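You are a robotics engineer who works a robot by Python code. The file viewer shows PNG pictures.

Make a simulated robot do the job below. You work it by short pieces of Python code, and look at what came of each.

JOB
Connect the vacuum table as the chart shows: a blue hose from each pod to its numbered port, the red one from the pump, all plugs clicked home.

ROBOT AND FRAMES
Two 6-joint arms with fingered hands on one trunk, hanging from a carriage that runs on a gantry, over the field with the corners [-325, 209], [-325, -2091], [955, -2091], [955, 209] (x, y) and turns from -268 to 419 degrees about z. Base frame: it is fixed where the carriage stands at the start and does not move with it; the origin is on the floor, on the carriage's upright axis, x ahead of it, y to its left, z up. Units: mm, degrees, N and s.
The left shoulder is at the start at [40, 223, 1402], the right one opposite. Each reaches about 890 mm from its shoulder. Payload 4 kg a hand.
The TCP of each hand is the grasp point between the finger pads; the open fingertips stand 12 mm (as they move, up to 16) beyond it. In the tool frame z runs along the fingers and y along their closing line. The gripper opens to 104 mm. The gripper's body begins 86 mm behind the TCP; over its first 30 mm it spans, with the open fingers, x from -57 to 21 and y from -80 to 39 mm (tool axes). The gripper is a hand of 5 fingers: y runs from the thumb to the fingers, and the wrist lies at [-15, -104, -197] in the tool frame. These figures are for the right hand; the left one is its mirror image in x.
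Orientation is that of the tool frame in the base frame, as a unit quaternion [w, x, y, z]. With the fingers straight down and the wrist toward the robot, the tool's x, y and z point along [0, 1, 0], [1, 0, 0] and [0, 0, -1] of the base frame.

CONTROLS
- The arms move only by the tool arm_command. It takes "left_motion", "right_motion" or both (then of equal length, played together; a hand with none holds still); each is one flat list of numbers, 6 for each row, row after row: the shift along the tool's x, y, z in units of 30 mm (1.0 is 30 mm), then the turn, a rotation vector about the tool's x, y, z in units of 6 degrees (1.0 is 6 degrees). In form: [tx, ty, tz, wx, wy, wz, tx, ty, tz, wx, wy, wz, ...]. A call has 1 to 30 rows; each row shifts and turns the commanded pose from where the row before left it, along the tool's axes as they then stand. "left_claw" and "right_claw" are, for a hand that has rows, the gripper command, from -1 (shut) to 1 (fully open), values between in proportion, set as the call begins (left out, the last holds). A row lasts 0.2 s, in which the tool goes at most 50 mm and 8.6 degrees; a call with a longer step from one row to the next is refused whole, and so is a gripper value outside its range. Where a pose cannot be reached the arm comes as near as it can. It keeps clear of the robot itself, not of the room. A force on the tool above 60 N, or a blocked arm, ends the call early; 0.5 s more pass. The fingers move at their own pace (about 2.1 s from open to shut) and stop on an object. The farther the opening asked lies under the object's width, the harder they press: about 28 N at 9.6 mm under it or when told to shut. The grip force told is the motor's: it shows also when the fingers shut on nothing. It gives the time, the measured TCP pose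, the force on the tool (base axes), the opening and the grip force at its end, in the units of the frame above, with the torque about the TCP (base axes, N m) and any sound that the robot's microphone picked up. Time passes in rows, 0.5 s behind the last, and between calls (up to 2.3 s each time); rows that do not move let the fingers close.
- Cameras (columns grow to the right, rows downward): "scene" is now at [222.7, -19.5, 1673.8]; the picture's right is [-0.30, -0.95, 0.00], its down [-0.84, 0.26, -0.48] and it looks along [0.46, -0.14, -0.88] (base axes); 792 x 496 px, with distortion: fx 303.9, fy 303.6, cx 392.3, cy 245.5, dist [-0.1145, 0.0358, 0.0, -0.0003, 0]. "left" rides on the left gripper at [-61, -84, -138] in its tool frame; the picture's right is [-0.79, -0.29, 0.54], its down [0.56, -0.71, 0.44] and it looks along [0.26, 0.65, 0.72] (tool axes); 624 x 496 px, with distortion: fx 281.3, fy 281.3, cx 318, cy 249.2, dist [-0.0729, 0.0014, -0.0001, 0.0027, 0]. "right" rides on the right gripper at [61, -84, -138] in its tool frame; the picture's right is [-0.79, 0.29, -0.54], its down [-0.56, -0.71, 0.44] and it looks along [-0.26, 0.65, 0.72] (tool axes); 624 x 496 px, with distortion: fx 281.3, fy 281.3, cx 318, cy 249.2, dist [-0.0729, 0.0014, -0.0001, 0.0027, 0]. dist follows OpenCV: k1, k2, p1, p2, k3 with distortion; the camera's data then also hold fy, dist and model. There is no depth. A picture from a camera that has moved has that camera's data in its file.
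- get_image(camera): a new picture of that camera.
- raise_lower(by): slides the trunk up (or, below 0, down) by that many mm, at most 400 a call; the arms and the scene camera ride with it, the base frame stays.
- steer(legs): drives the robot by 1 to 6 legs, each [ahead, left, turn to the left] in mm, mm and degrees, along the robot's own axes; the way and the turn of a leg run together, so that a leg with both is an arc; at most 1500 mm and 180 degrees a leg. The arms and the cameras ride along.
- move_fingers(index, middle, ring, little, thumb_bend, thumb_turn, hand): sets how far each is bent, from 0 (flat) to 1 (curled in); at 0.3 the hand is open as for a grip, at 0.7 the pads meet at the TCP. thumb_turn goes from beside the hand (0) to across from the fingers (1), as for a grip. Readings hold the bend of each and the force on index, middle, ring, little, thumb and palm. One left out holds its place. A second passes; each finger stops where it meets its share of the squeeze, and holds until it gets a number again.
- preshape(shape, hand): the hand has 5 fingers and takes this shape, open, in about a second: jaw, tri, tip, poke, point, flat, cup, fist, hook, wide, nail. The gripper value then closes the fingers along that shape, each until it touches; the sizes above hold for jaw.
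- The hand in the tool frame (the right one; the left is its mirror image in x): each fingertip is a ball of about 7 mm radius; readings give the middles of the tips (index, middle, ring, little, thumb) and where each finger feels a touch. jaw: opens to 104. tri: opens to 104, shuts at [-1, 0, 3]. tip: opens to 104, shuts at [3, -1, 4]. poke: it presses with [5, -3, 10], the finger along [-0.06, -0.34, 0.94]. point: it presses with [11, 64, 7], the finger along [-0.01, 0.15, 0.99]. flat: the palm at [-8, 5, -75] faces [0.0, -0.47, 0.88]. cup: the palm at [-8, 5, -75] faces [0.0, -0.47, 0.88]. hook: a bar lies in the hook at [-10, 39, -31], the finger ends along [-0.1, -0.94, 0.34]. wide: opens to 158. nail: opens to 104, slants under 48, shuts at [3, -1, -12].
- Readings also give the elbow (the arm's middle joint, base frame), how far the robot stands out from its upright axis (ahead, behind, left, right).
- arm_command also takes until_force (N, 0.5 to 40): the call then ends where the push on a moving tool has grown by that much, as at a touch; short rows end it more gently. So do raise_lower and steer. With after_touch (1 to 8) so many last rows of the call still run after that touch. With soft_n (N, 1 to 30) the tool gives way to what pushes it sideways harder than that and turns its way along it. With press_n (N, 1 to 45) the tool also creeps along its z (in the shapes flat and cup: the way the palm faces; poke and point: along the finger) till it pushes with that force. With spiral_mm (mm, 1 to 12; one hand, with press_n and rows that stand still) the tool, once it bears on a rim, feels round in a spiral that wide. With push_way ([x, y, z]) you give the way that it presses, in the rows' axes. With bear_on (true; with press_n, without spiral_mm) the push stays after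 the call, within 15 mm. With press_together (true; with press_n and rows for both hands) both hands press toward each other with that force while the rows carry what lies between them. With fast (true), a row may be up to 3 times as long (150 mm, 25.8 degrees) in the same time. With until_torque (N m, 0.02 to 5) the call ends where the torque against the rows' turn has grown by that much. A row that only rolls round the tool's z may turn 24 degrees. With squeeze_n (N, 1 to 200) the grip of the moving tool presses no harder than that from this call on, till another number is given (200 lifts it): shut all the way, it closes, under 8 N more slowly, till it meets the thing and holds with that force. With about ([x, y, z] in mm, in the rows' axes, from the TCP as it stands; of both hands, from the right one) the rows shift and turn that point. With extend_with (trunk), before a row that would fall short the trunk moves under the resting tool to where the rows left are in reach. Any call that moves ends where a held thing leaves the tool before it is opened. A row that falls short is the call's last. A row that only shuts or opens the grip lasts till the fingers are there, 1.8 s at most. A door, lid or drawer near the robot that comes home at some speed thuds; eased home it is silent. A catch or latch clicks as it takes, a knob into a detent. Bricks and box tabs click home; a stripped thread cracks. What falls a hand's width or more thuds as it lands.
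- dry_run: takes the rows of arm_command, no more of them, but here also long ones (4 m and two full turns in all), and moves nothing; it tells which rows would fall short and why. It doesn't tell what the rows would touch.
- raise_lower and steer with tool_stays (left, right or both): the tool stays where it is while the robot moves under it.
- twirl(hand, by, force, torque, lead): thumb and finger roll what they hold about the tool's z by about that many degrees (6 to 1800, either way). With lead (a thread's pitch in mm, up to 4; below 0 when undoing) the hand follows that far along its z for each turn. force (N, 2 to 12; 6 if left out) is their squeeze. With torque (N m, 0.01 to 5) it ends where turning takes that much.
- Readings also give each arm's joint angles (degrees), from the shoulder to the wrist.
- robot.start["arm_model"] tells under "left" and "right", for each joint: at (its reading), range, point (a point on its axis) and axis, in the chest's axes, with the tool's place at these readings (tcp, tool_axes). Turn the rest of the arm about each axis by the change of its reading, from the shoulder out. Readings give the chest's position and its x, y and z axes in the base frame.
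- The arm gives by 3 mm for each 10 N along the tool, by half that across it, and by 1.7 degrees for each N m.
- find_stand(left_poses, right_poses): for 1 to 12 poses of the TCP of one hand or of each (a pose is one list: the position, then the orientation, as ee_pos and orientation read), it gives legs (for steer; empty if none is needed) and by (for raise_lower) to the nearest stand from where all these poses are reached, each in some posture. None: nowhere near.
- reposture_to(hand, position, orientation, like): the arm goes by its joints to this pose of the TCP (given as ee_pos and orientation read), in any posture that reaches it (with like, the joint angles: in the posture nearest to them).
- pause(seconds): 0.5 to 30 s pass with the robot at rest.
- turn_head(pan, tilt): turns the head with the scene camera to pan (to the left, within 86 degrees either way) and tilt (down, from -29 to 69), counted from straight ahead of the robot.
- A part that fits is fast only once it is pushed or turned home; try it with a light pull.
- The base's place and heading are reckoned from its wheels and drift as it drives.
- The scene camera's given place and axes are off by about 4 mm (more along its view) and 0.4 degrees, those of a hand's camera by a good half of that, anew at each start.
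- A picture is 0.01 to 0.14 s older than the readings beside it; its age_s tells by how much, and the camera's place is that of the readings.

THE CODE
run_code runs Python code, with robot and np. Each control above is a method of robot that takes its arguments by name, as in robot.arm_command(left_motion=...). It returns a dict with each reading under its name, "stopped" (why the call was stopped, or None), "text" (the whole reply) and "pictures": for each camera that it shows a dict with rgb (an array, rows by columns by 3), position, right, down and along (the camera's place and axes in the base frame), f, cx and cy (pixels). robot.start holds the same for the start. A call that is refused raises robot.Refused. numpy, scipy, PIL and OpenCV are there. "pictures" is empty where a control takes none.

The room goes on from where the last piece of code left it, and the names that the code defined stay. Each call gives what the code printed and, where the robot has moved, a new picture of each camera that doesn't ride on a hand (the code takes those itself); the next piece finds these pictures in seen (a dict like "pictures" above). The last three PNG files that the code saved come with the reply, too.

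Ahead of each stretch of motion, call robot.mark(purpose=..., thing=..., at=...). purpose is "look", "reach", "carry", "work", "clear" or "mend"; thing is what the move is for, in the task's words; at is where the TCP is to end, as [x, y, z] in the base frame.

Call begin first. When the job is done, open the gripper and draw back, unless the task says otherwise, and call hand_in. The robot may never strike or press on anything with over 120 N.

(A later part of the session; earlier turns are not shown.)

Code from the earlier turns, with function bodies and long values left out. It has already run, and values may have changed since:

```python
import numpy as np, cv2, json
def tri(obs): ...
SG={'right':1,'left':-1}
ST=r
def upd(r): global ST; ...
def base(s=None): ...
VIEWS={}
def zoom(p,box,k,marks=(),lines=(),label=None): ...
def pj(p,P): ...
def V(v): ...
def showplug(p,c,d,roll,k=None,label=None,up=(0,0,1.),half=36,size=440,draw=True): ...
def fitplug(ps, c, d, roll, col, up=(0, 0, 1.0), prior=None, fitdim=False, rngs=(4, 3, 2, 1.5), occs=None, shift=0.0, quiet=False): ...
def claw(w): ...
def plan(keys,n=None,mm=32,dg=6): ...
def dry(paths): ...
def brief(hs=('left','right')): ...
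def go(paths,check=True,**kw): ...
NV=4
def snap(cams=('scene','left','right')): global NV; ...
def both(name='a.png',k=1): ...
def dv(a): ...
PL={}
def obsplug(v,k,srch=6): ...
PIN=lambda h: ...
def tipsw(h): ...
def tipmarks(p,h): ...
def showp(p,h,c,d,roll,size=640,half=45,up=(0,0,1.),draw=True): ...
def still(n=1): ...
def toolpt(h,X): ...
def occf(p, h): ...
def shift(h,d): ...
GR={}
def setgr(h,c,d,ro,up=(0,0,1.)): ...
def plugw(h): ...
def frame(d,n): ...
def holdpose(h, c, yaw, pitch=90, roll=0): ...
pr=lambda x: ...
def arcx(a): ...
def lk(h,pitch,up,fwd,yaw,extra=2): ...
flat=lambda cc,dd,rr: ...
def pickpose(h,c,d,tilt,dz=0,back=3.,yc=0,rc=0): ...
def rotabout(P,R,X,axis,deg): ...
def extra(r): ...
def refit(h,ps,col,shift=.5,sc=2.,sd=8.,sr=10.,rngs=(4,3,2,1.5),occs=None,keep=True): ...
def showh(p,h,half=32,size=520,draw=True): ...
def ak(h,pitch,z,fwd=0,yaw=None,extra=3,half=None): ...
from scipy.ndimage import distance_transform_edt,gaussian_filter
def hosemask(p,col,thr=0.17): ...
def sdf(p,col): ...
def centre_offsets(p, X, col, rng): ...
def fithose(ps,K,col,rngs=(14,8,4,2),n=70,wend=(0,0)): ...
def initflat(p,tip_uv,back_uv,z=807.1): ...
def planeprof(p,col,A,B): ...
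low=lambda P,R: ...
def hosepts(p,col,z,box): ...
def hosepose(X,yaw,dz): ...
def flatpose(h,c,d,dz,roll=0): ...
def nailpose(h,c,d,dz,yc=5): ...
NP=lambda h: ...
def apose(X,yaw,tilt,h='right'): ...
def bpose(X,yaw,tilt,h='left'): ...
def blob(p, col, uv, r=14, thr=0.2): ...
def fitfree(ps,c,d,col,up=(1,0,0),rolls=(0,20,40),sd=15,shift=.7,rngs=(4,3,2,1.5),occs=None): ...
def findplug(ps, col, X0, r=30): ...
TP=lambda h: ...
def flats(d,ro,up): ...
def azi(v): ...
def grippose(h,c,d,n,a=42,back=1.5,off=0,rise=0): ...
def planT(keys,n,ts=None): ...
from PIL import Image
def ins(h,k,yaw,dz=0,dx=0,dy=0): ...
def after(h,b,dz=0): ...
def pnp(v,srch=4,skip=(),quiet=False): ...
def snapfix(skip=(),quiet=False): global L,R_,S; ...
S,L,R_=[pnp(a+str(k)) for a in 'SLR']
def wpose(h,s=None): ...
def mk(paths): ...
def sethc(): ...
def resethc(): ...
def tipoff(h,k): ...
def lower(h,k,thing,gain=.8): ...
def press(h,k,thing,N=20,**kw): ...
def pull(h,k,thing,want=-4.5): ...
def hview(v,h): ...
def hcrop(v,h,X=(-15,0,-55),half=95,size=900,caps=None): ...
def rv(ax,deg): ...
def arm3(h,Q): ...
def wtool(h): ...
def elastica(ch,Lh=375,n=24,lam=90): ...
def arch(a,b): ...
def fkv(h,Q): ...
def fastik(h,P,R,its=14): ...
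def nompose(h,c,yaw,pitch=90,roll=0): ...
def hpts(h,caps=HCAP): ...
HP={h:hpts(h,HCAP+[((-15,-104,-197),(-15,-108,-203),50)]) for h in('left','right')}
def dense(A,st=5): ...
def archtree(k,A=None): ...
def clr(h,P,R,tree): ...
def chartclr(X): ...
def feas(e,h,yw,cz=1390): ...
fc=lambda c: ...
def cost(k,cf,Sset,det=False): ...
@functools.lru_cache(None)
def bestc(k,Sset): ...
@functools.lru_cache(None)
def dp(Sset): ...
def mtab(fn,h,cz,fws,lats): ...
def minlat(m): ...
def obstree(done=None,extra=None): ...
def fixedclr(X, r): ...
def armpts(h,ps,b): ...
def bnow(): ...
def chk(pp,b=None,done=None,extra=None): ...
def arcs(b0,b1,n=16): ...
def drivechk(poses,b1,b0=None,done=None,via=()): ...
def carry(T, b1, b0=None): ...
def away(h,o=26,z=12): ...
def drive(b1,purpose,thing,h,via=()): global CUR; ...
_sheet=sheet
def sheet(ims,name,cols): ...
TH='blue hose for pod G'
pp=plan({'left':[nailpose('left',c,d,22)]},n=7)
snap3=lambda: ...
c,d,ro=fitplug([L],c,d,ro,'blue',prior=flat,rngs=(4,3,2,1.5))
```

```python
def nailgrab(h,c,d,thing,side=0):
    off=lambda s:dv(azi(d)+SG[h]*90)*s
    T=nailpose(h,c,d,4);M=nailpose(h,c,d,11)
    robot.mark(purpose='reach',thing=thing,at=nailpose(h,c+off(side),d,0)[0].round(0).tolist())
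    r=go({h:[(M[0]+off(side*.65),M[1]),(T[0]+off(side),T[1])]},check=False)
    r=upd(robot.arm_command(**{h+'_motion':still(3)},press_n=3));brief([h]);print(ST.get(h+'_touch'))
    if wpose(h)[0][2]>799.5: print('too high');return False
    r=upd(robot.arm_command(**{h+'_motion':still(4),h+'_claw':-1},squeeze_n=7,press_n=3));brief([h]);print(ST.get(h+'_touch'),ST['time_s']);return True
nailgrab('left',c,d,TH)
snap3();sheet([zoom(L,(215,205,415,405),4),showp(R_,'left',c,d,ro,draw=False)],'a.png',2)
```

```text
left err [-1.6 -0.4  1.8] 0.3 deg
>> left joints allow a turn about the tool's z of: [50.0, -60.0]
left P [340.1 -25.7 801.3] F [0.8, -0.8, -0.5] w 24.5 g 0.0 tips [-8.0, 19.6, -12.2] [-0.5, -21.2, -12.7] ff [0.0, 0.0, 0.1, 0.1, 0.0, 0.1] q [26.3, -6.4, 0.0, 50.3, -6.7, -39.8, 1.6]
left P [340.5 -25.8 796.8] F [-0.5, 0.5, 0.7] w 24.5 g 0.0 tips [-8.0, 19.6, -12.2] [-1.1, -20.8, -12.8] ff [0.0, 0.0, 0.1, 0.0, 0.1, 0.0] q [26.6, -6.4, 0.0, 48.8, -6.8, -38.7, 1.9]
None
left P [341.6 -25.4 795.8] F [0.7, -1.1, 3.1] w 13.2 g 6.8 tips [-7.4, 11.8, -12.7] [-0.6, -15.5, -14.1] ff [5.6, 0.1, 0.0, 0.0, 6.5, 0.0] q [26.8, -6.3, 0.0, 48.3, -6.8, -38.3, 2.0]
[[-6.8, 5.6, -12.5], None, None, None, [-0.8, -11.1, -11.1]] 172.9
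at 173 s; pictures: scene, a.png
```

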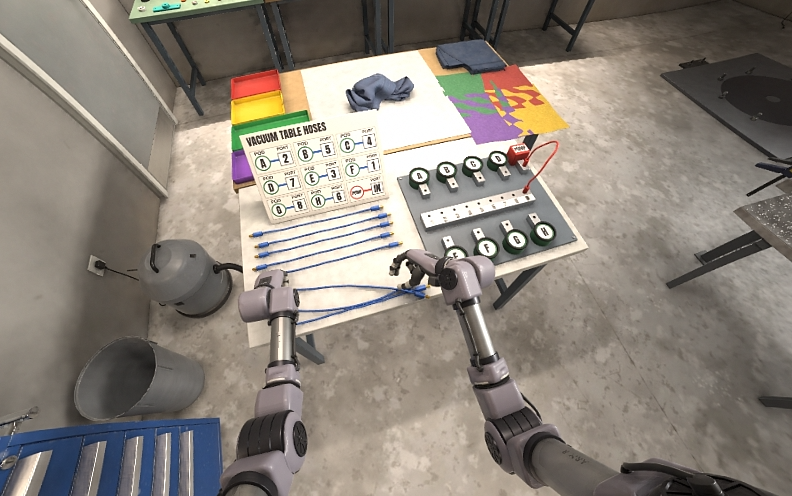

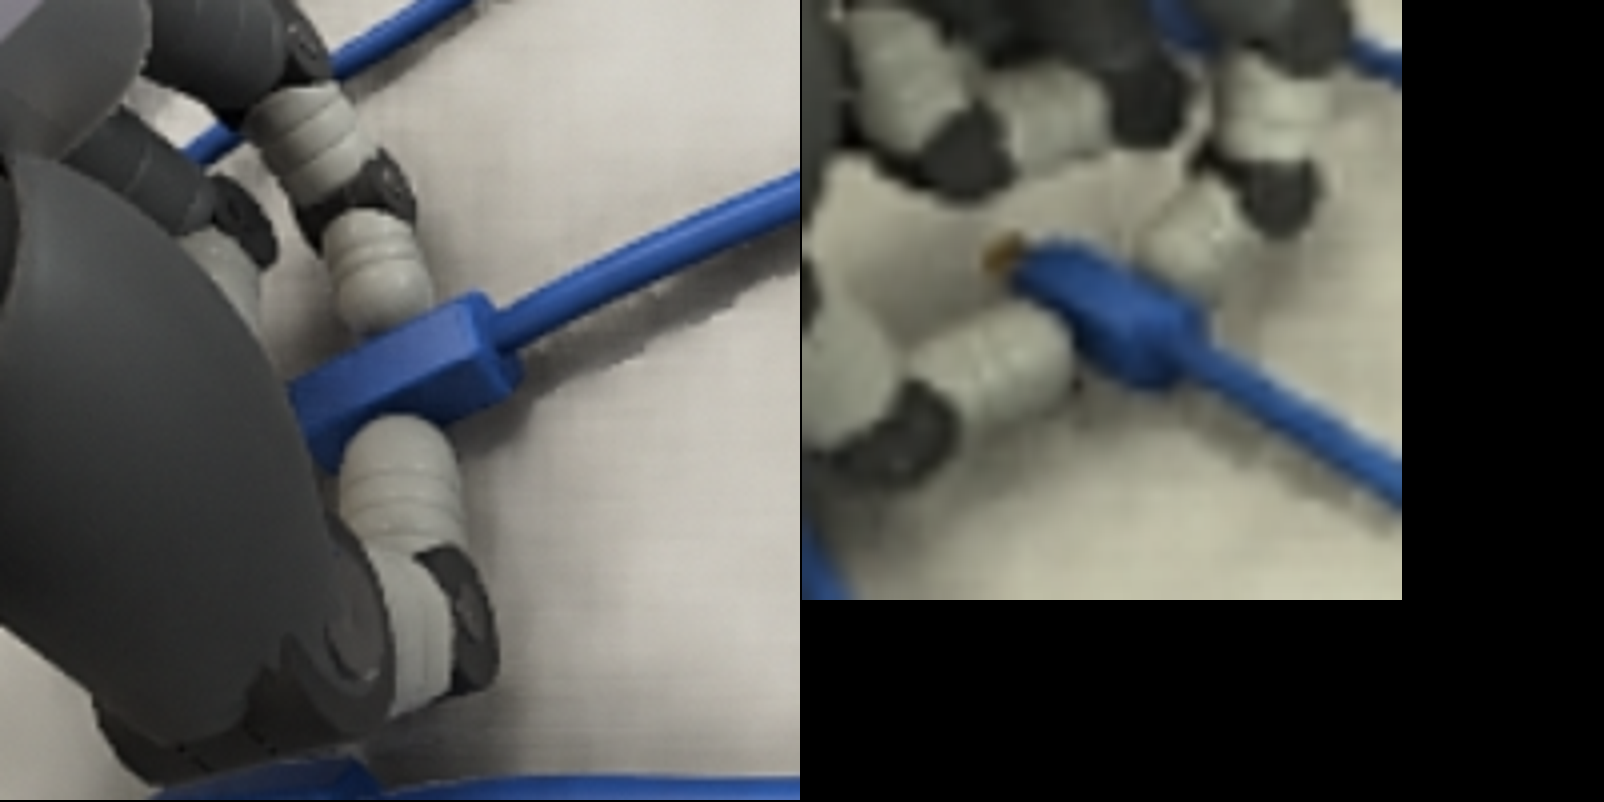

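```python
def nailX(h): P,R=wpose(h);return P+R@NP(h)
X=nailX('left');y0=azi(wpose('left')[1][:,1])
kL=[shift('left',[0,0,16]),apose(X+[15,0,90],y0,-12,'left'),apose([395,-12,1030],72,-12,'left'),apose([432,0,1140],60,-8,'left'),apose([448,8,1192],55,-5,'left')]
a=plan({'left':kL},n=26)['left']
b=plan({'right':[bpose((625,-75,900),100,40,'right'),bpose((600,-48,875),105,40,'right')]},n=10)['right']
pp={'left':a,'right':[wpose('right')]*16+b};chk(pp)
robot.mark(purpose='carry',thing=TH,at=a[-1][0].round(0).tolist())
r=go(pp,squeeze_n=11,right_claw=claw(34))
if r:
    print(ST.get('left_touch'));snap3();both('a.png',1.5)
```

```text
left marg [7, 7, 6, 5, 3, 2, 0, -1, -2, -2, -2, -2, -3, -3, -2, -2, -2, -1, -1, 0, 1, 1, 2, 3, 3, 4] J4min 50 J6 -97 -40
   hoses [797, 798, 795, 790, 785, 778, 770, 767, 769, 771, 773, 775, 777, 779, 783, 781, 778, 775, 772, 770, 769, 768, 768, 767, 767, 767] 
   fixed [208, 210, 212, 216, 220, 226, 233, 241, 249, 256, 263, 270, 276, 283, 290, 297, 304, 311, 317, 323, 328, 333, 337, 340, 343, 345]
right marg [9, 9, 9, 9, 9, 9, 9, 9, 9, 9, 9, 9, 9, 9, 9, 9, 9, 8, 8, 7, 7, 7, 7, 8, 8, 9] J4min 62 J6 -67 -61
   hoses [460, 460, 460, 460, 460, 460, 460, 460, 460, 460, 460, 460, 460, 460, 460, 460, 457, 454, 450, 445, 442, 439, 437, 435, 434, 433] 
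   fixed [116, 116, 116, 116, 116, 116, 116, 116, 116, 116, 116, 116, 116, 116, 116, 116, 117, 120, 124, 129, 132, 134, 135, 133, 131, 131]
   hands [226, 226, 223, 219, 214, 209, 204, 206, 213, 221, 226, 223, 219, 216, 215, 215, 215, 216, 213, 209, 206, 204, 203, 203, 203, 203]
NOT RUN ["left hand would fall short: row 8, 9, 10, 11, 12, 13, 14, 15, 16, 17, 18, 19, 20 (row 8: the arm would meet the robot's body; short by 4.0 mm and 0.0 degrees; another posture of the arm reaches the last pose; with extend_with the robot looks for a place from which the rows are in reach)"]
at 173 s; pictures: scene
```

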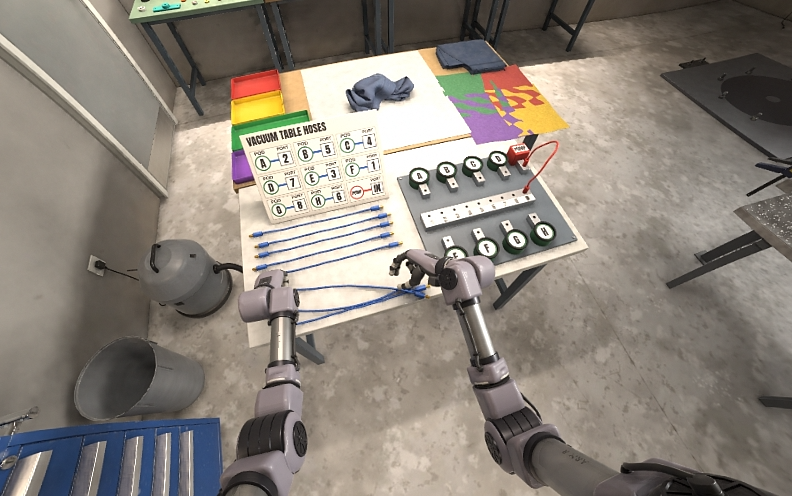

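```python
kL=[shift('left',[0,0,16]),apose(X+[12,6,90],y0-6,-5,'left'),apose([390,0,1030],66,-5,'left'),apose([430,6,1140],58,-5,'left'),apose([452,9,1192],55,-5,'left')]
a=plan({'left':kL},n=26)['left']
pp={'left':a,'right':[wpose('right')]*16+b};chk(pp)
robot.mark(purpose='carry',thing=TH,at=a[-1][0].round(0).tolist())
r=go(pp,squeeze_n=11,right_claw=claw(34))
if r:
    print(ST.get('left_touch'));snap3();both('a.png',1.5)
```

```text
left marg [7, 7, 6, 6, 5, 4, 4, 3, 3, 4, 4, 4, 4, 4, 4, 4, 4, 4, 4, 4, 4, 4, 3, 3, 3, 3] J4min 51 J6 -97 -40
   hoses [797, 798, 798, 798, 797, 795, 793, 793, 795, 797, 799, 801, 796, 792, 788, 785, 781, 778, 775, 772, 770, 768, 767, 765, 764, 763] 
   fixed [208, 210, 212, 215, 218, 222, 227, 234, 240, 246, 252, 258, 264, 272, 280, 288, 296, 303, 311, 317, 324, 329, 334, 338, 342, 345]
right marg [9, 9, 9, 9, 9, 9, 9, 9, 9, 9, 9, 9, 9, 9, 9, 9, 9, 8, 8, 7, 7, 7, 7, 8, 8, 9] J4min 62 J6 -67 -61
   hoses [460, 460, 460, 460, 460, 460, 460, 460, 460, 460, 460, 460, 460, 460, 460, 460, 457, 454, 450, 445, 442, 439, 437, 435, 434, 433] 
   fixed [116, 116, 116, 116, 116, 116, 116, 116, 116, 116, 116, 116, 116, 116, 116, 116, 117, 120, 124, 129, 132, 134, 135, 133, 131, 131]
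   hands [226, 226, 227, 227, 227, 228, 229, 234, 242, 249, 251, 249, 247, 245, 243, 241, 238, 236, 235, 228, 222, 215, 210, 206, 203, 201]
left err [-1.6  2.3 -2.1] 0.4 deg
right err [-1.7 -2.7  1.4] 0.2 deg
>> left joints allow a turn about the tool's z of: [70.0, -10.0]
>> right joints allow a turn about the tool's z of: [100.0, -30.0]
left P [ 447.    15.5 1177.3] F [-1.4, -0.8, 0.0] w 8.0 g 11.1 tips [-7.1, 8.9, -11.9] [-0.5, -13.4, -13.2] ff [10.0, 0.1, 0.1, 0.0, 11.0, 0.0] q [50.2, -17.8, 0.0, 81.2, 0.0, -97.2, -26.6]
right P [599.3 -49.4 880.6] F [0.4, 0.2, -0.9] w 32.1 g 0.1 tips [8.0, 23.4, 4.0] [0.4, -24.4, 3.0] ff [0.1, 0.0, 0.0, 0.0, 0.0, 0.1] q [26.5, -5.3, 0.0, 63.4, 41.2, -61.5, -11.0]
[[-5.3, 4.7, -7.7], None, None, None, [-2.1, -9.7, -8.2]]
at 179 s; pictures: scene, a.png
```

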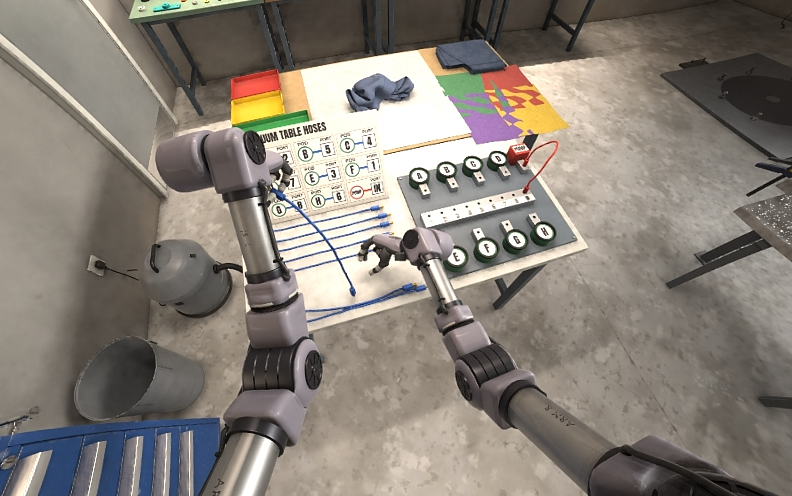

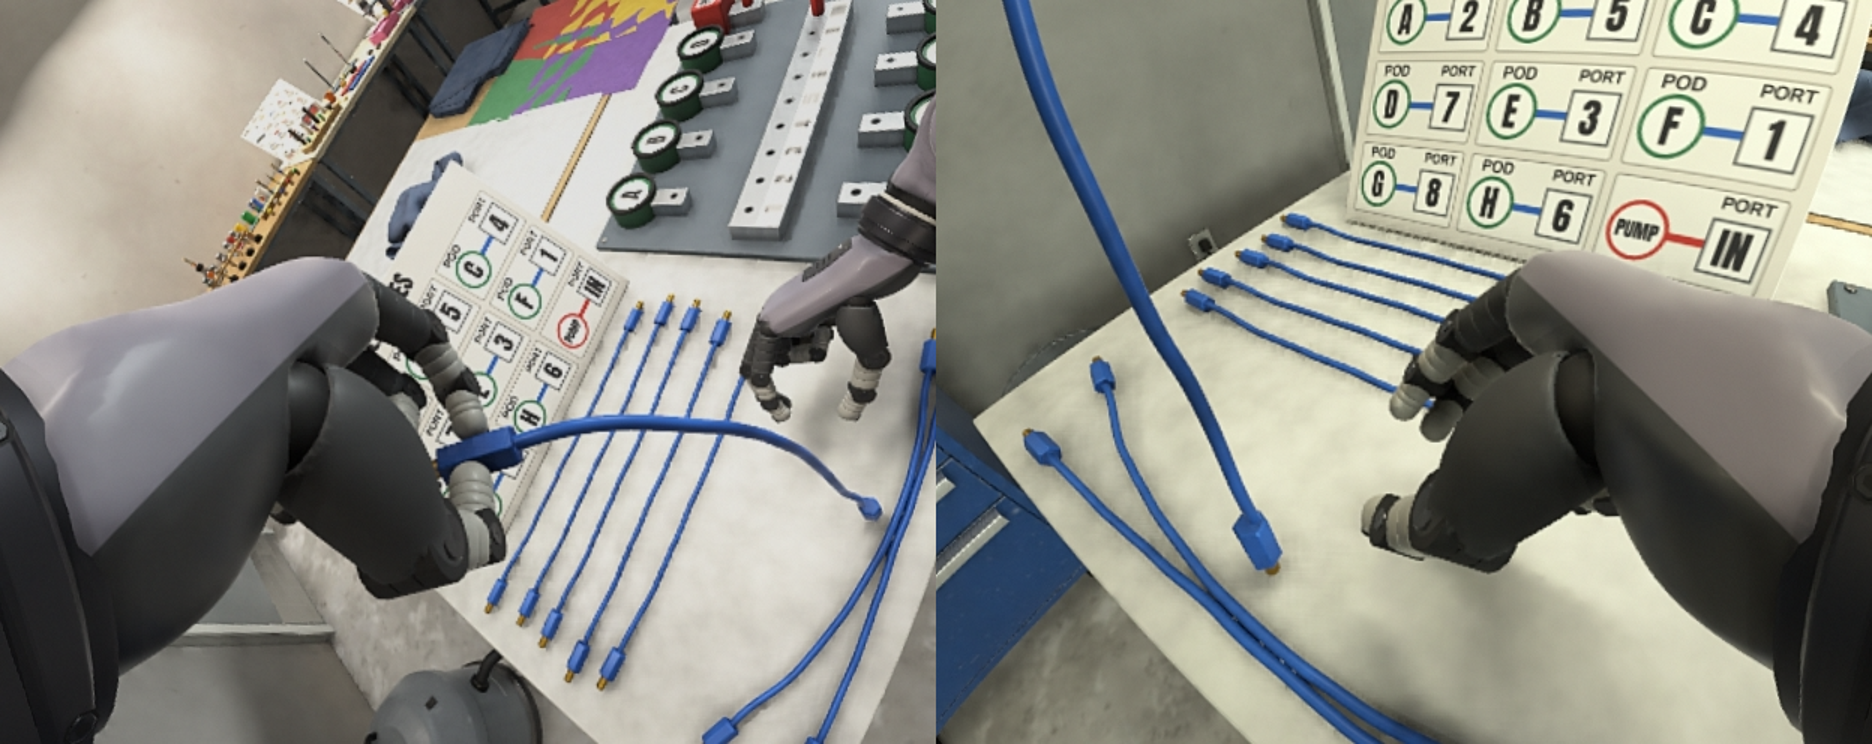

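```python
X,e=tri([(R_,(215,360)),(L,(580,339)),(S,(352,291))]);print(X,e)
c,d,ro=fitfree([R_,L,S],X,[0.2,-.2,-1],'blue',sd=20)
print('tip',c+d*27.8,'lean',np.degrees(np.arccos(-d[2])))
sheet([showplug(p,c,d,ro,up=(1,0,0),size=500,half=30) for p in(L,R_,S)],'a.png',3)
F=flats(d,ro,(1,0,0));print([round(azi(n)) for n in F])
def yawscan(h,c,d,a=42):
    ys=np.arange(30,151,6);o=[]
    T=[grippose(h,c,d,dv(y),a=a) for y in ys];_,mg,Q=armpts(h,T,bnow())
    X0,r0=HP[h]
    print([(int(y),int(m),int(q[2]),int(((t[0]+X0@t[1].T)[:,2]-r0).min())) for y,m,q,t in zip(ys,mg,Q,T) if m>-4])
yawscan('right',c,d)
```

```text
[ 541.97 -101.92  836.96] [4.96, 8.04, 5.5]
  roll0 0 -> -9 [ 543.5 -104.3  821.2] [ 0.19 -0.51 -0.84] 19.9
  roll0 20 -> 45 [542.1 -98.6 830.7] [ 0.01 -0.14 -0.99] 52.8
  roll0 40 -> 44 [540.9 -98.5 829. ] [ 0.01 -0.14 -0.99] 51.6
tip [ 542.33 -102.45  803.19] lean 7.88518690264104
[-44, -105, -165, 136, 75, 15]
[(96, -2, 66, 817), (102, 0, 61, 817), (108, 3, 56, 817), (114, 6, 48, 817), (120, 9, 36, 817)]
at 179 s; pictures: a.png
```

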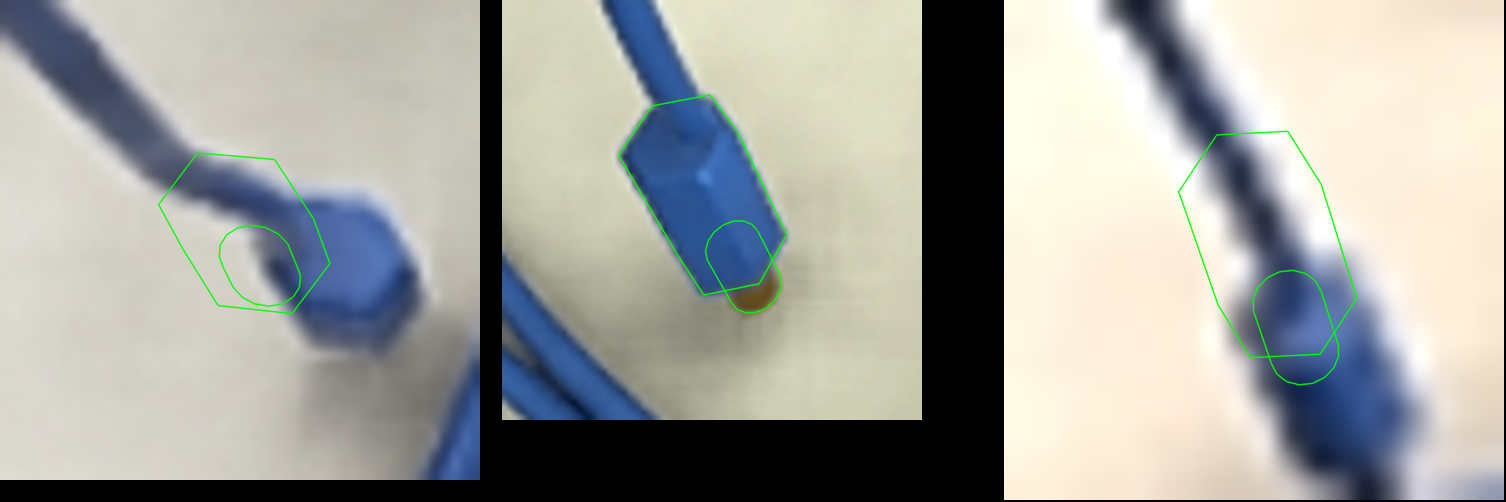

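```python
def findplug2(ps,col,X0,r=60):
    # thickest spot near the expected place, ignoring lying plugs
    obs=[]
    for p in ps:
        sc=p['f']/((X0-p['position'])@p['R'][:,2]);m=hosemask(p,col,0.2);d=gaussian_filter(distance_transform_edt(m),0.8)/sc
        u,v=pj(p,X0)[0];yy,xx=np.mgrid[:m.shape[0],:m.shape[1]];w=d*((xx-u)**2+(yy-v)**2<(r*sc)**2)
        j,i=np.unravel_index(w.argmax(),w.shape);w=np.clip(w-.7*w.max(),0,None)*((xx-i)**2+(yy-j)**2<(16*sc)**2)
        obs.append((p,((w*xx).sum()/w.sum(),(w*yy).sum()/w.sum())))
    return tri(obs)
ims=[]
for i in range(5):
    snap3();print(findplug2([L,R_],'blue',np.array([535,-70,830.])),VIEWS['R%d'%(NV-1)][0].get('age_s'));ims.append(zoom(R_,(120,230,320,420),2))
sheet(ims,'a.png',5)
```

```text
(array([541.38, -94.37, 829.66]), [3.06, 3.06]) 0.038
(array([541.36, -94.37, 829.79]), [3.06, 3.06]) 0.038
(array([541.39, -94.38, 829.56]), [3.05, 3.05]) 0.038
(array([541.38, -94.37, 829.66]), [3.06, 3.06]) 0.038
(array([541.38, -94.37, 829.66]), [3.06, 3.06]) 0.038
at 179 s; pictures: a.png
```

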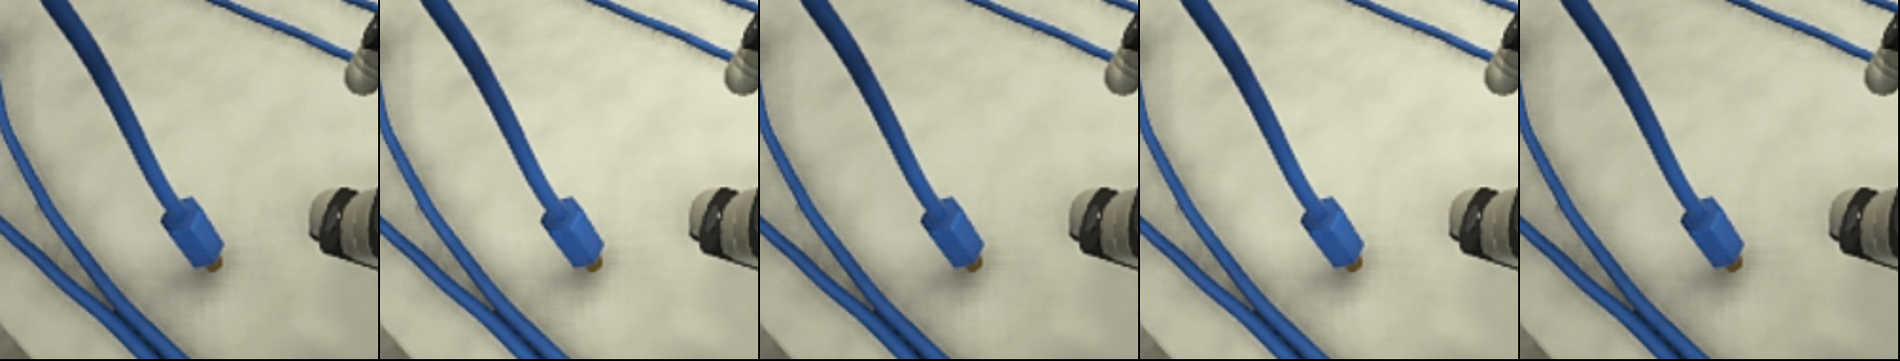

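```python
for i in range(2):
    r=upd(robot.pause(seconds=0.5));snap3();X,e=findplug2([L,R_],'blue',np.array([535,-70,830.]));print(r['time_s'],X,e)
both('a.png',1.2)
```

```text
179.8 [569.75 -68.   876.71] [29.51, 29.51]
180.3 [541.5  -94.38 829.9 ] [2.97, 2.97]
at 180 s; pictures: scene, a.png
```

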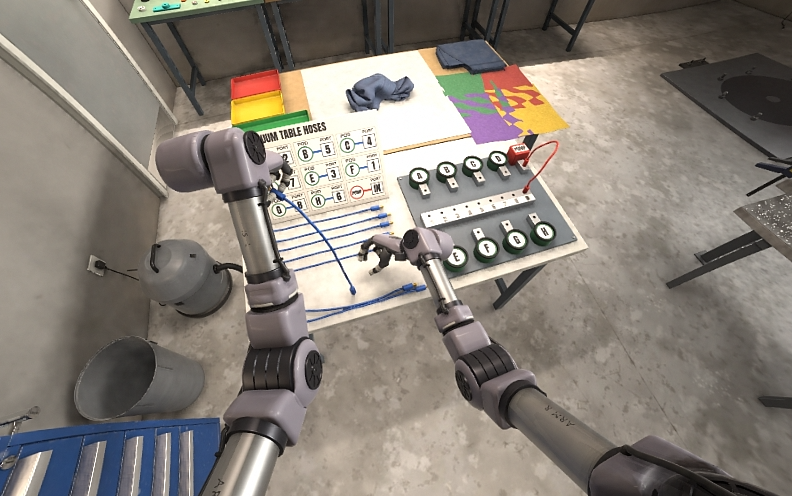

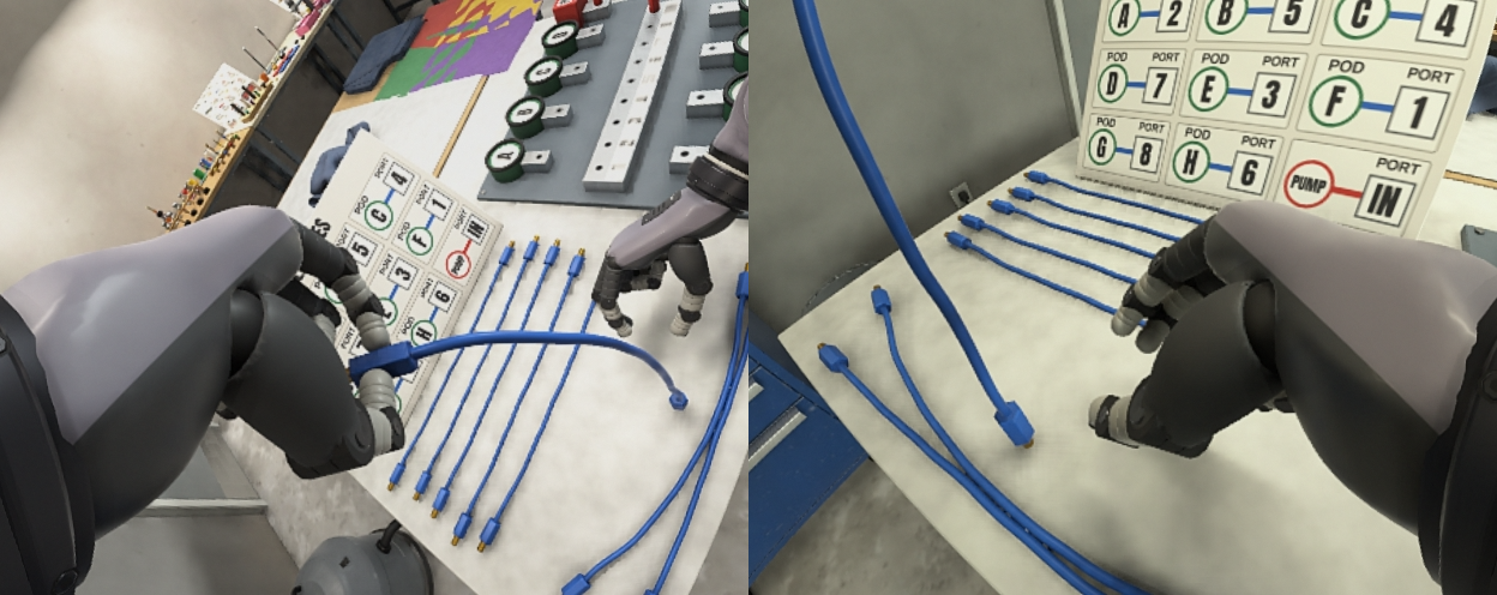

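```python
k=NV-2
sheet([zoom(V('L%d'%k),(380,200,624,440),3),zoom(V('R%d'%k),(60,150,400,420),3),zoom(V('S%d'%k),(280,230,400,320),7)],'a.png',3)
```

```text
at 180 s; pictures: a.png
```

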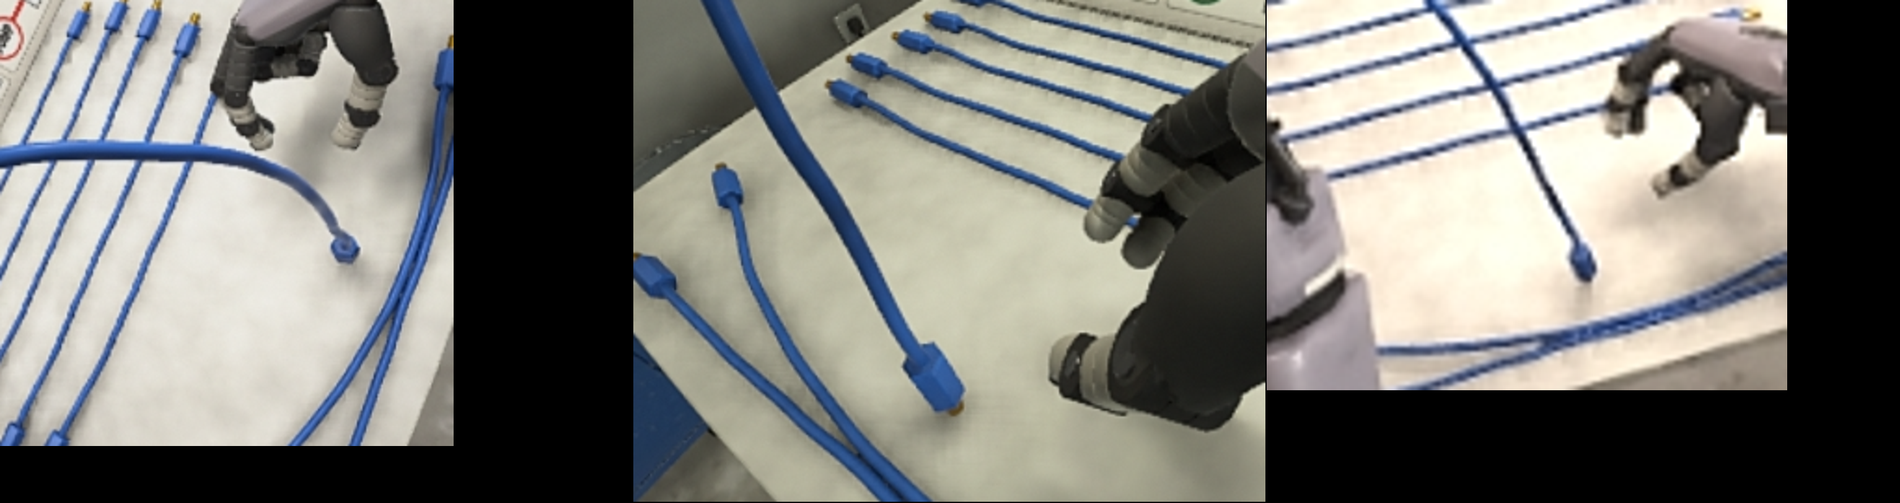

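```python
c,d,ro=fitfree([R_,L,S],np.array([541.4,-94.4,829]),[0,0,-1],'blue',sd=20,shift=1.0)
print('tip',c+d*27.8,'lean',np.degrees(np.arccos(-d[2])))
sheet([showplug(p,c,d,ro,up=(1,0,0),size=500,half=30) for p in(L,R_,S)],'a.png',3)
F=flats(d,ro,(1,0,0));print([round(azi(n)) for n in F]);yawscan('right',c,d)
```

```text
roll0 0 -> -11 [542.4 -92.1 829.2] [-0.01 -0.04 -1.  ] 61.4
  roll0 20 -> 42 [542.3 -92.2 829.4] [-0.01 -0.05 -1.  ] 68.2
  roll0 40 -> 44 [542.5 -92.2 829.5] [-0.01 -0.04 -1.  ] 68.9
tip [542.09 -93.47 801.71] lean 2.681515154577952
[-44, -104, -164, 136, 76, 16]
[(96, -1, 66, 817), (102, 0, 62, 817), (108, 3, 57, 817), (114, 6, 50, 817), (120, 9, 39, 817)]
at 180 s; pictures: a.png
```

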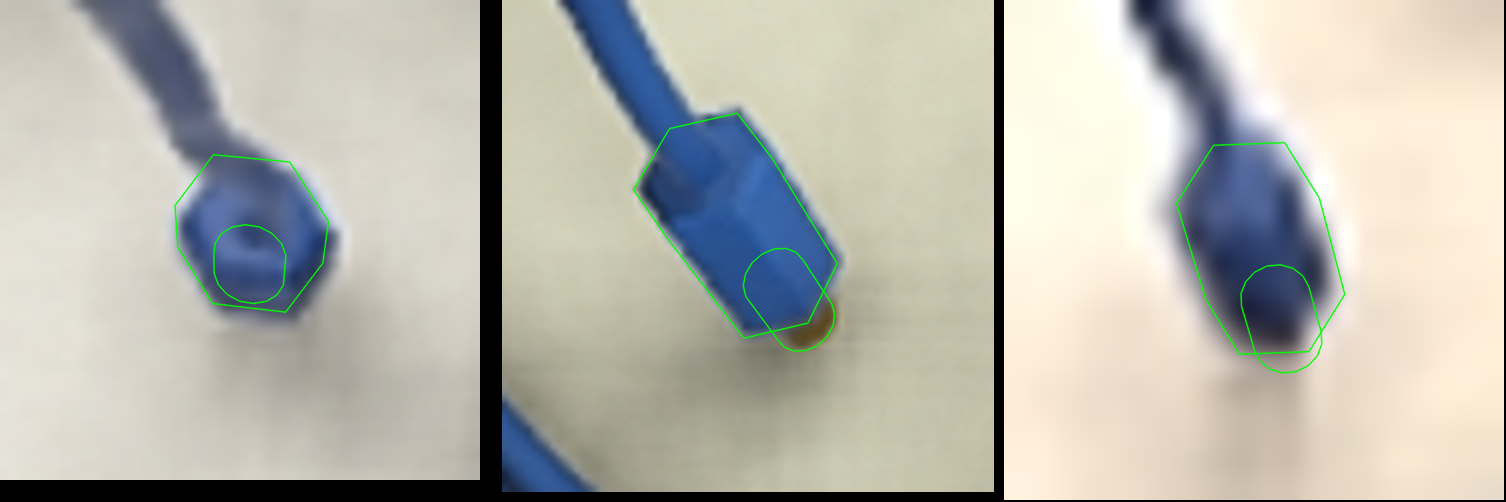

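```python
def reachplug(h,c,d,ro,yaw,thing,n=None,**kw):
    nn=dv(yaw);pp=plan({h:[grippose(h,c,d,nn,a=40,back=2.5,off=24,rise=6),grippose(h,c,d,nn,a=40,back=2.5)]},n=n)
    if len(pp[h])<7: pp=plan({h:[grippose(h,c,d,nn,a=40,back=2.5,off=24,rise=6),grippose(h,c,d,nn,a=40,back=2.5)]},n=7)
    chk(pp);robot.mark(purpose='reach',thing=thing,at=pp[h][-1][0].round(0).tolist())
    r=go(pp,**{h+'_claw':claw(32)},**kw)
    if not r: return None
    snap3();own,oth=(R_,L) if h=='right' else (L,R_)
    c2,d2,ro2=fitplug([own,oth],c,d,ro,'blue',up=(1,0,0),prior=lambda a,b,r:np.r_[(a-c)/3,(b-d)/np.radians(4),(r-ro)/10],shift=.7,occs=[occf(own,h),None])
    print('in tool',toolpt(h,c2).round(1),wpose(h)[1].T@d2,ST[h+'_fingertips'])
    sheet([showp(own,h,c2,d2,ro2,up=(1,0,0)),showp(oth,h,c2,d2,ro2,up=(1,0,0))],'a.png',2);return c2,d2,ro2
o=reachplug('right',c,d,ro,118,TH)
```

```text
right marg [9, 9, 9, 10, 9, 8, 7] J4min 45 J6 -63 -61
   hoses [435, 434, 436, 441, 449, 460, 468] 
   fixed [128, 119, 112, 108, 110, 114, 119]
right err [ 1.2  0.4 -2.5] 0.2 deg
>> right joints allow a turn about the tool's z of: [20.0, -10.0]
right P [544.4 -90.  833.6] F [-0.4, -0.2, 0.0] w 30.8 g 0.1 tips [8.4, 22.8, 3.7] [-0.2, -23.6, 2.7] ff [0.1, 0.0, 0.0, 0.0, 0.0, 0.0] q [32.3, -8.4, 0.0, 44.9, 46.1, -62.3, -26.2]
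c [542.12 -91.94 829.8 ] d [-0.01 -0.04 -1.  ] roll 46 n [20, 24] sd [0.6 0.4 0.9 0.6 0.7 1.5] rms 0.68 [ 0.5 -0.3  0.7  0.6]
in tool [-0.4 -0.5  4.8] [-0.65  0.01  0.76] [[8.4, 22.8, 3.7], [-10.3, 23.1, 4.3], [-25.4, -7.3, -55.8], [-42.5, -9.8, -61.8], [-0.2, -23.6, 2.7]]
at 182 s; pictures: scene, a.png
```

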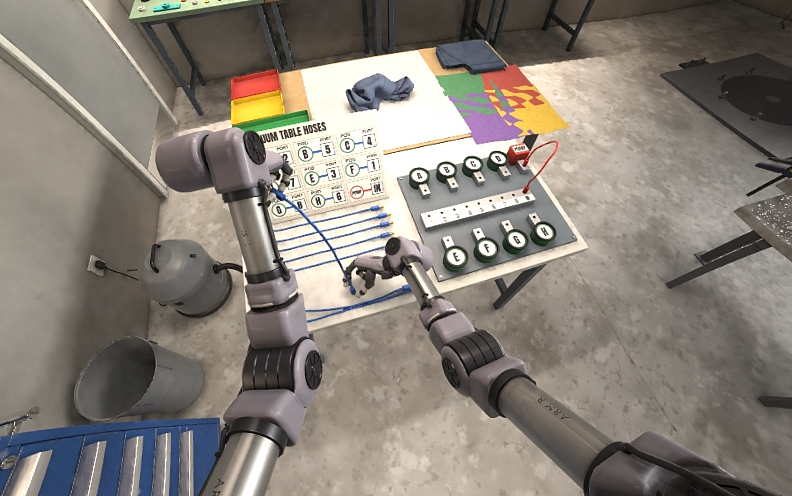

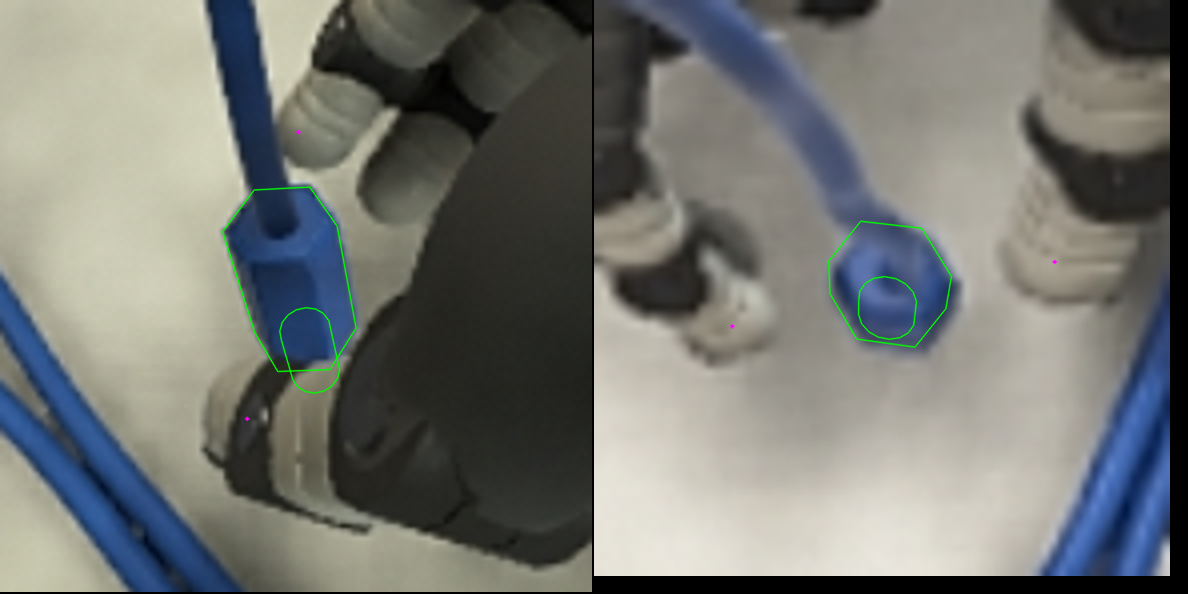

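```python
def closeplug(h,o,thing):
    c2,d2,ro2=o;P,R=wpose(h);e=toolpt(h,c2)-np.array([-3.2*SG[h],-.5,5.9]);T=(P+R@(e*0.9),R)
    robot.mark(purpose='reach',thing=thing,at=T[0].round(0).tolist())
    r=go({h:[T]*6},check=False,**{h+'_claw':-1},squeeze_n=200)
    print(ST[h+'_fingertips'],ST.get(h+'_touch'))
    snap3();own,oth=(R_,L) if h=='right' else (L,R_)
    setgr(h,c2,d2,ro2,(1,0,0));GR[h]['c'][1]=1.0
    refit(h,[own,oth],'blue',occs=[occf(own,h),None],sr=20)
    sheet([showh(own,h),showh(oth,h),showh(own,h,draw=False),showh(oth,h,draw=False)],'a.png',4)
closeplug('right',o,TH)
```

```text
right err [0.4 1.  1.5] 0.0 deg
>> right joints allow a turn about the tool's z of: [20.0, -10.0]
right P [543.7 -89.5 837.5] F [0.4, -0.7, 0.9] w 5.6 g 27.9 tips [6.6, 13.0, 4.1] [-0.8, -8.9, 1.8] ff [14.0, 13.6, 0.1, 0.1, 26.7, 0.0] q [31.7, -8.5, 0.0, 46.5, 45.6, -62.9, -25.4]
[[6.6, 13.0, 4.1], [-10.1, 11.3, 5.4], [-26.1, -7.5, -60.7], [-41.4, -10.1, -65.1], [-0.8, -8.9, 1.8]] [[6.0, 8.6, 3.3], [-6.9, 9.0, 11.3], None, None, [0.2, -5.2, 3.9]]
right in hand [-3.3 -1.1  7.5] [-0.65  0.01  0.76] [-0.22 -0.96 -0.18]
c [541.34 -91.2  829.03] d [ 0.   -0.17 -0.99] roll 3 n [8, 24] sd [0.5 0.3 0.8 1.  0.6 2.3] rms 0.51 [ 0.1 -0.1  0.3  0.2]
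right in hand [-3.5 -0.1  8.2] [-0.6  -0.11  0.79] [-0.12 -0.97 -0.23]
at 184 s; pictures: scene, a.png
```

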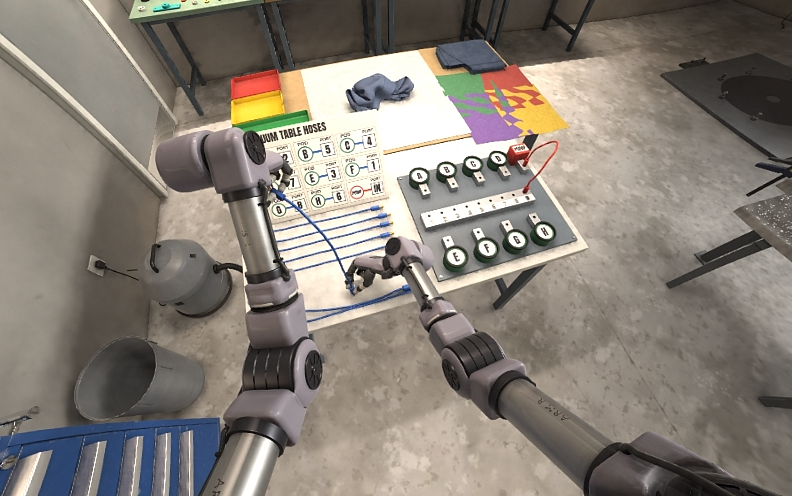

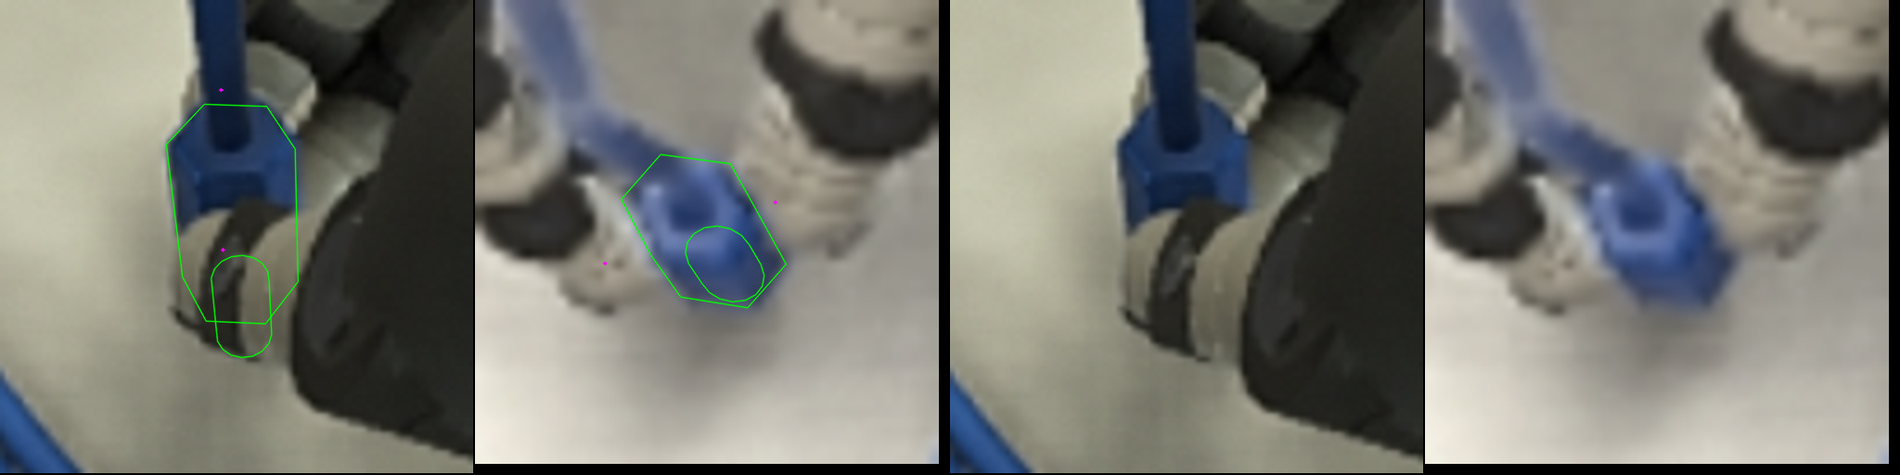

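```python
def rel(fw,lat,z):
    x,y,hd=base();return np.array([x,y,z])+dv(hd)*fw+dv(hd-90)*lat
def seesaw(fw=605):
    hd=base()[2];f=fw-605
    ks={'left':[apose(rel(638+f,-145,1125),hd-22,0,'left'),apose(rel(610+f,-160,985),hd-9,10,'left'),apose(rel(598+f,-110,885),hd-6,24,'left'),apose(rel(596+f,-34,839),hd-9,32,'left')],
        'right':[holdpose('right',rel(590+f,88,895),hd+23,72),holdpose('right',rel(622+f,160,990),hd+18,57),holdpose('right',rel(640+f,140,1070),hd+18,55),holdpose('right',rel(650+f,116,1124),hd+20,54)]}
    return planT(ks,22,[.27,.55,.8,1])
pp=seesaw();chk(pp)
print([int(np.linalg.norm(a[0]-b[0])) for a,b in zip(pp['left'],pp['right'])])
robot.mark(purpose='carry',thing=TH,at=pp['left'][-1][0].round(0).tolist())
r=go(pp)
if r:
    print(ST.get('left_touch'));snap3();both('a.png',1.5)
```

```text
left marg [5, 5, 5, 6, 6, 6, 6, 6, 6, 5, 5, 5, 5, 5, 4, 4, 4, 3, 3, 3, 2, 2] J4min 54 J6 -97 -46
   hoses [770, 776, 783, 790, 797, 803, 806, 808, 809, 809, 808, 807, 799, 785, 769, 754, 740, 724, 709, 695, 683, 674] 
   fixed [341, 340, 339, 337, 334, 330, 326, 319, 311, 300, 289, 279, 269, 259, 250, 244, 239, 235, 232, 231, 229, 228]
right marg [7, 6, 6, 5, 5, 4, 4, 5, 5, 6, 7, 6, 6, 5, 5, 4, 4, 4, 3, 3, 3, 3] J4min 50 J6 -90 -63
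   hoses [464, 462, 460, 458, 457, 458, 460, 459, 458, 459, 466, 468, 475, 484, 495, 505, 514, 523, 531, 539, 545, 549] 
   fixed [122, 127, 134, 143, 150, 156, 162, 162, 166, 171, 176, 190, 207, 226, 244, 261, 275, 288, 300, 309, 317, 323]
   hands [186, 190, 195, 201, 208, 210, 210, 214, 220, 225, 227, 224, 228, 223, 215, 208, 202, 195, 187, 180, 174, 169]
[364, 359, 353, 345, 337, 328, 319, 310, 306, 307, 314, 320, 321, 319, 319, 322, 326, 330, 333, 337, 339, 342]
left err [-2.2 -0.5  2.5] 0.3 deg
right err [-1.2 -0.2  1.2] 0.2 deg
>> left joints allow a turn about the tool's z of: [30.0, -10.0]
>> right joints allow a turn about the tool's z of: [10.0, -90.0]
left P [508.9 -47.3 828.4] F [0.0, 0.2, 0.7] w 7.9 g 11.1 tips [-7.1, 8.9, -11.9] [-0.5, -13.4, -13.2] ff [11.2, 0.0, 0.0, 0.0, 10.9, 0.0] q [25.5, -11.6, 0.0, 55.4, 26.7, -47.0, -8.6]
right P [ 653.1    5.  1133.5] F [0.3, 0.4, -0.8] w 5.6 g 27.9 tips [6.6, 13.0, 4.1] [0.1, -10.1, 1.7] ff [15.4, 13.8, 0.0, 0.0, 27.9, 0.0] q [40.3, -16.0, 0.0, 89.3, 0.6, -90.1, -17.0]
[[-4.2, 4.9, -7.9], None, None, None, [0.1, -8.6, -8.0]]
at 189 s; pictures: scene, a.png
```

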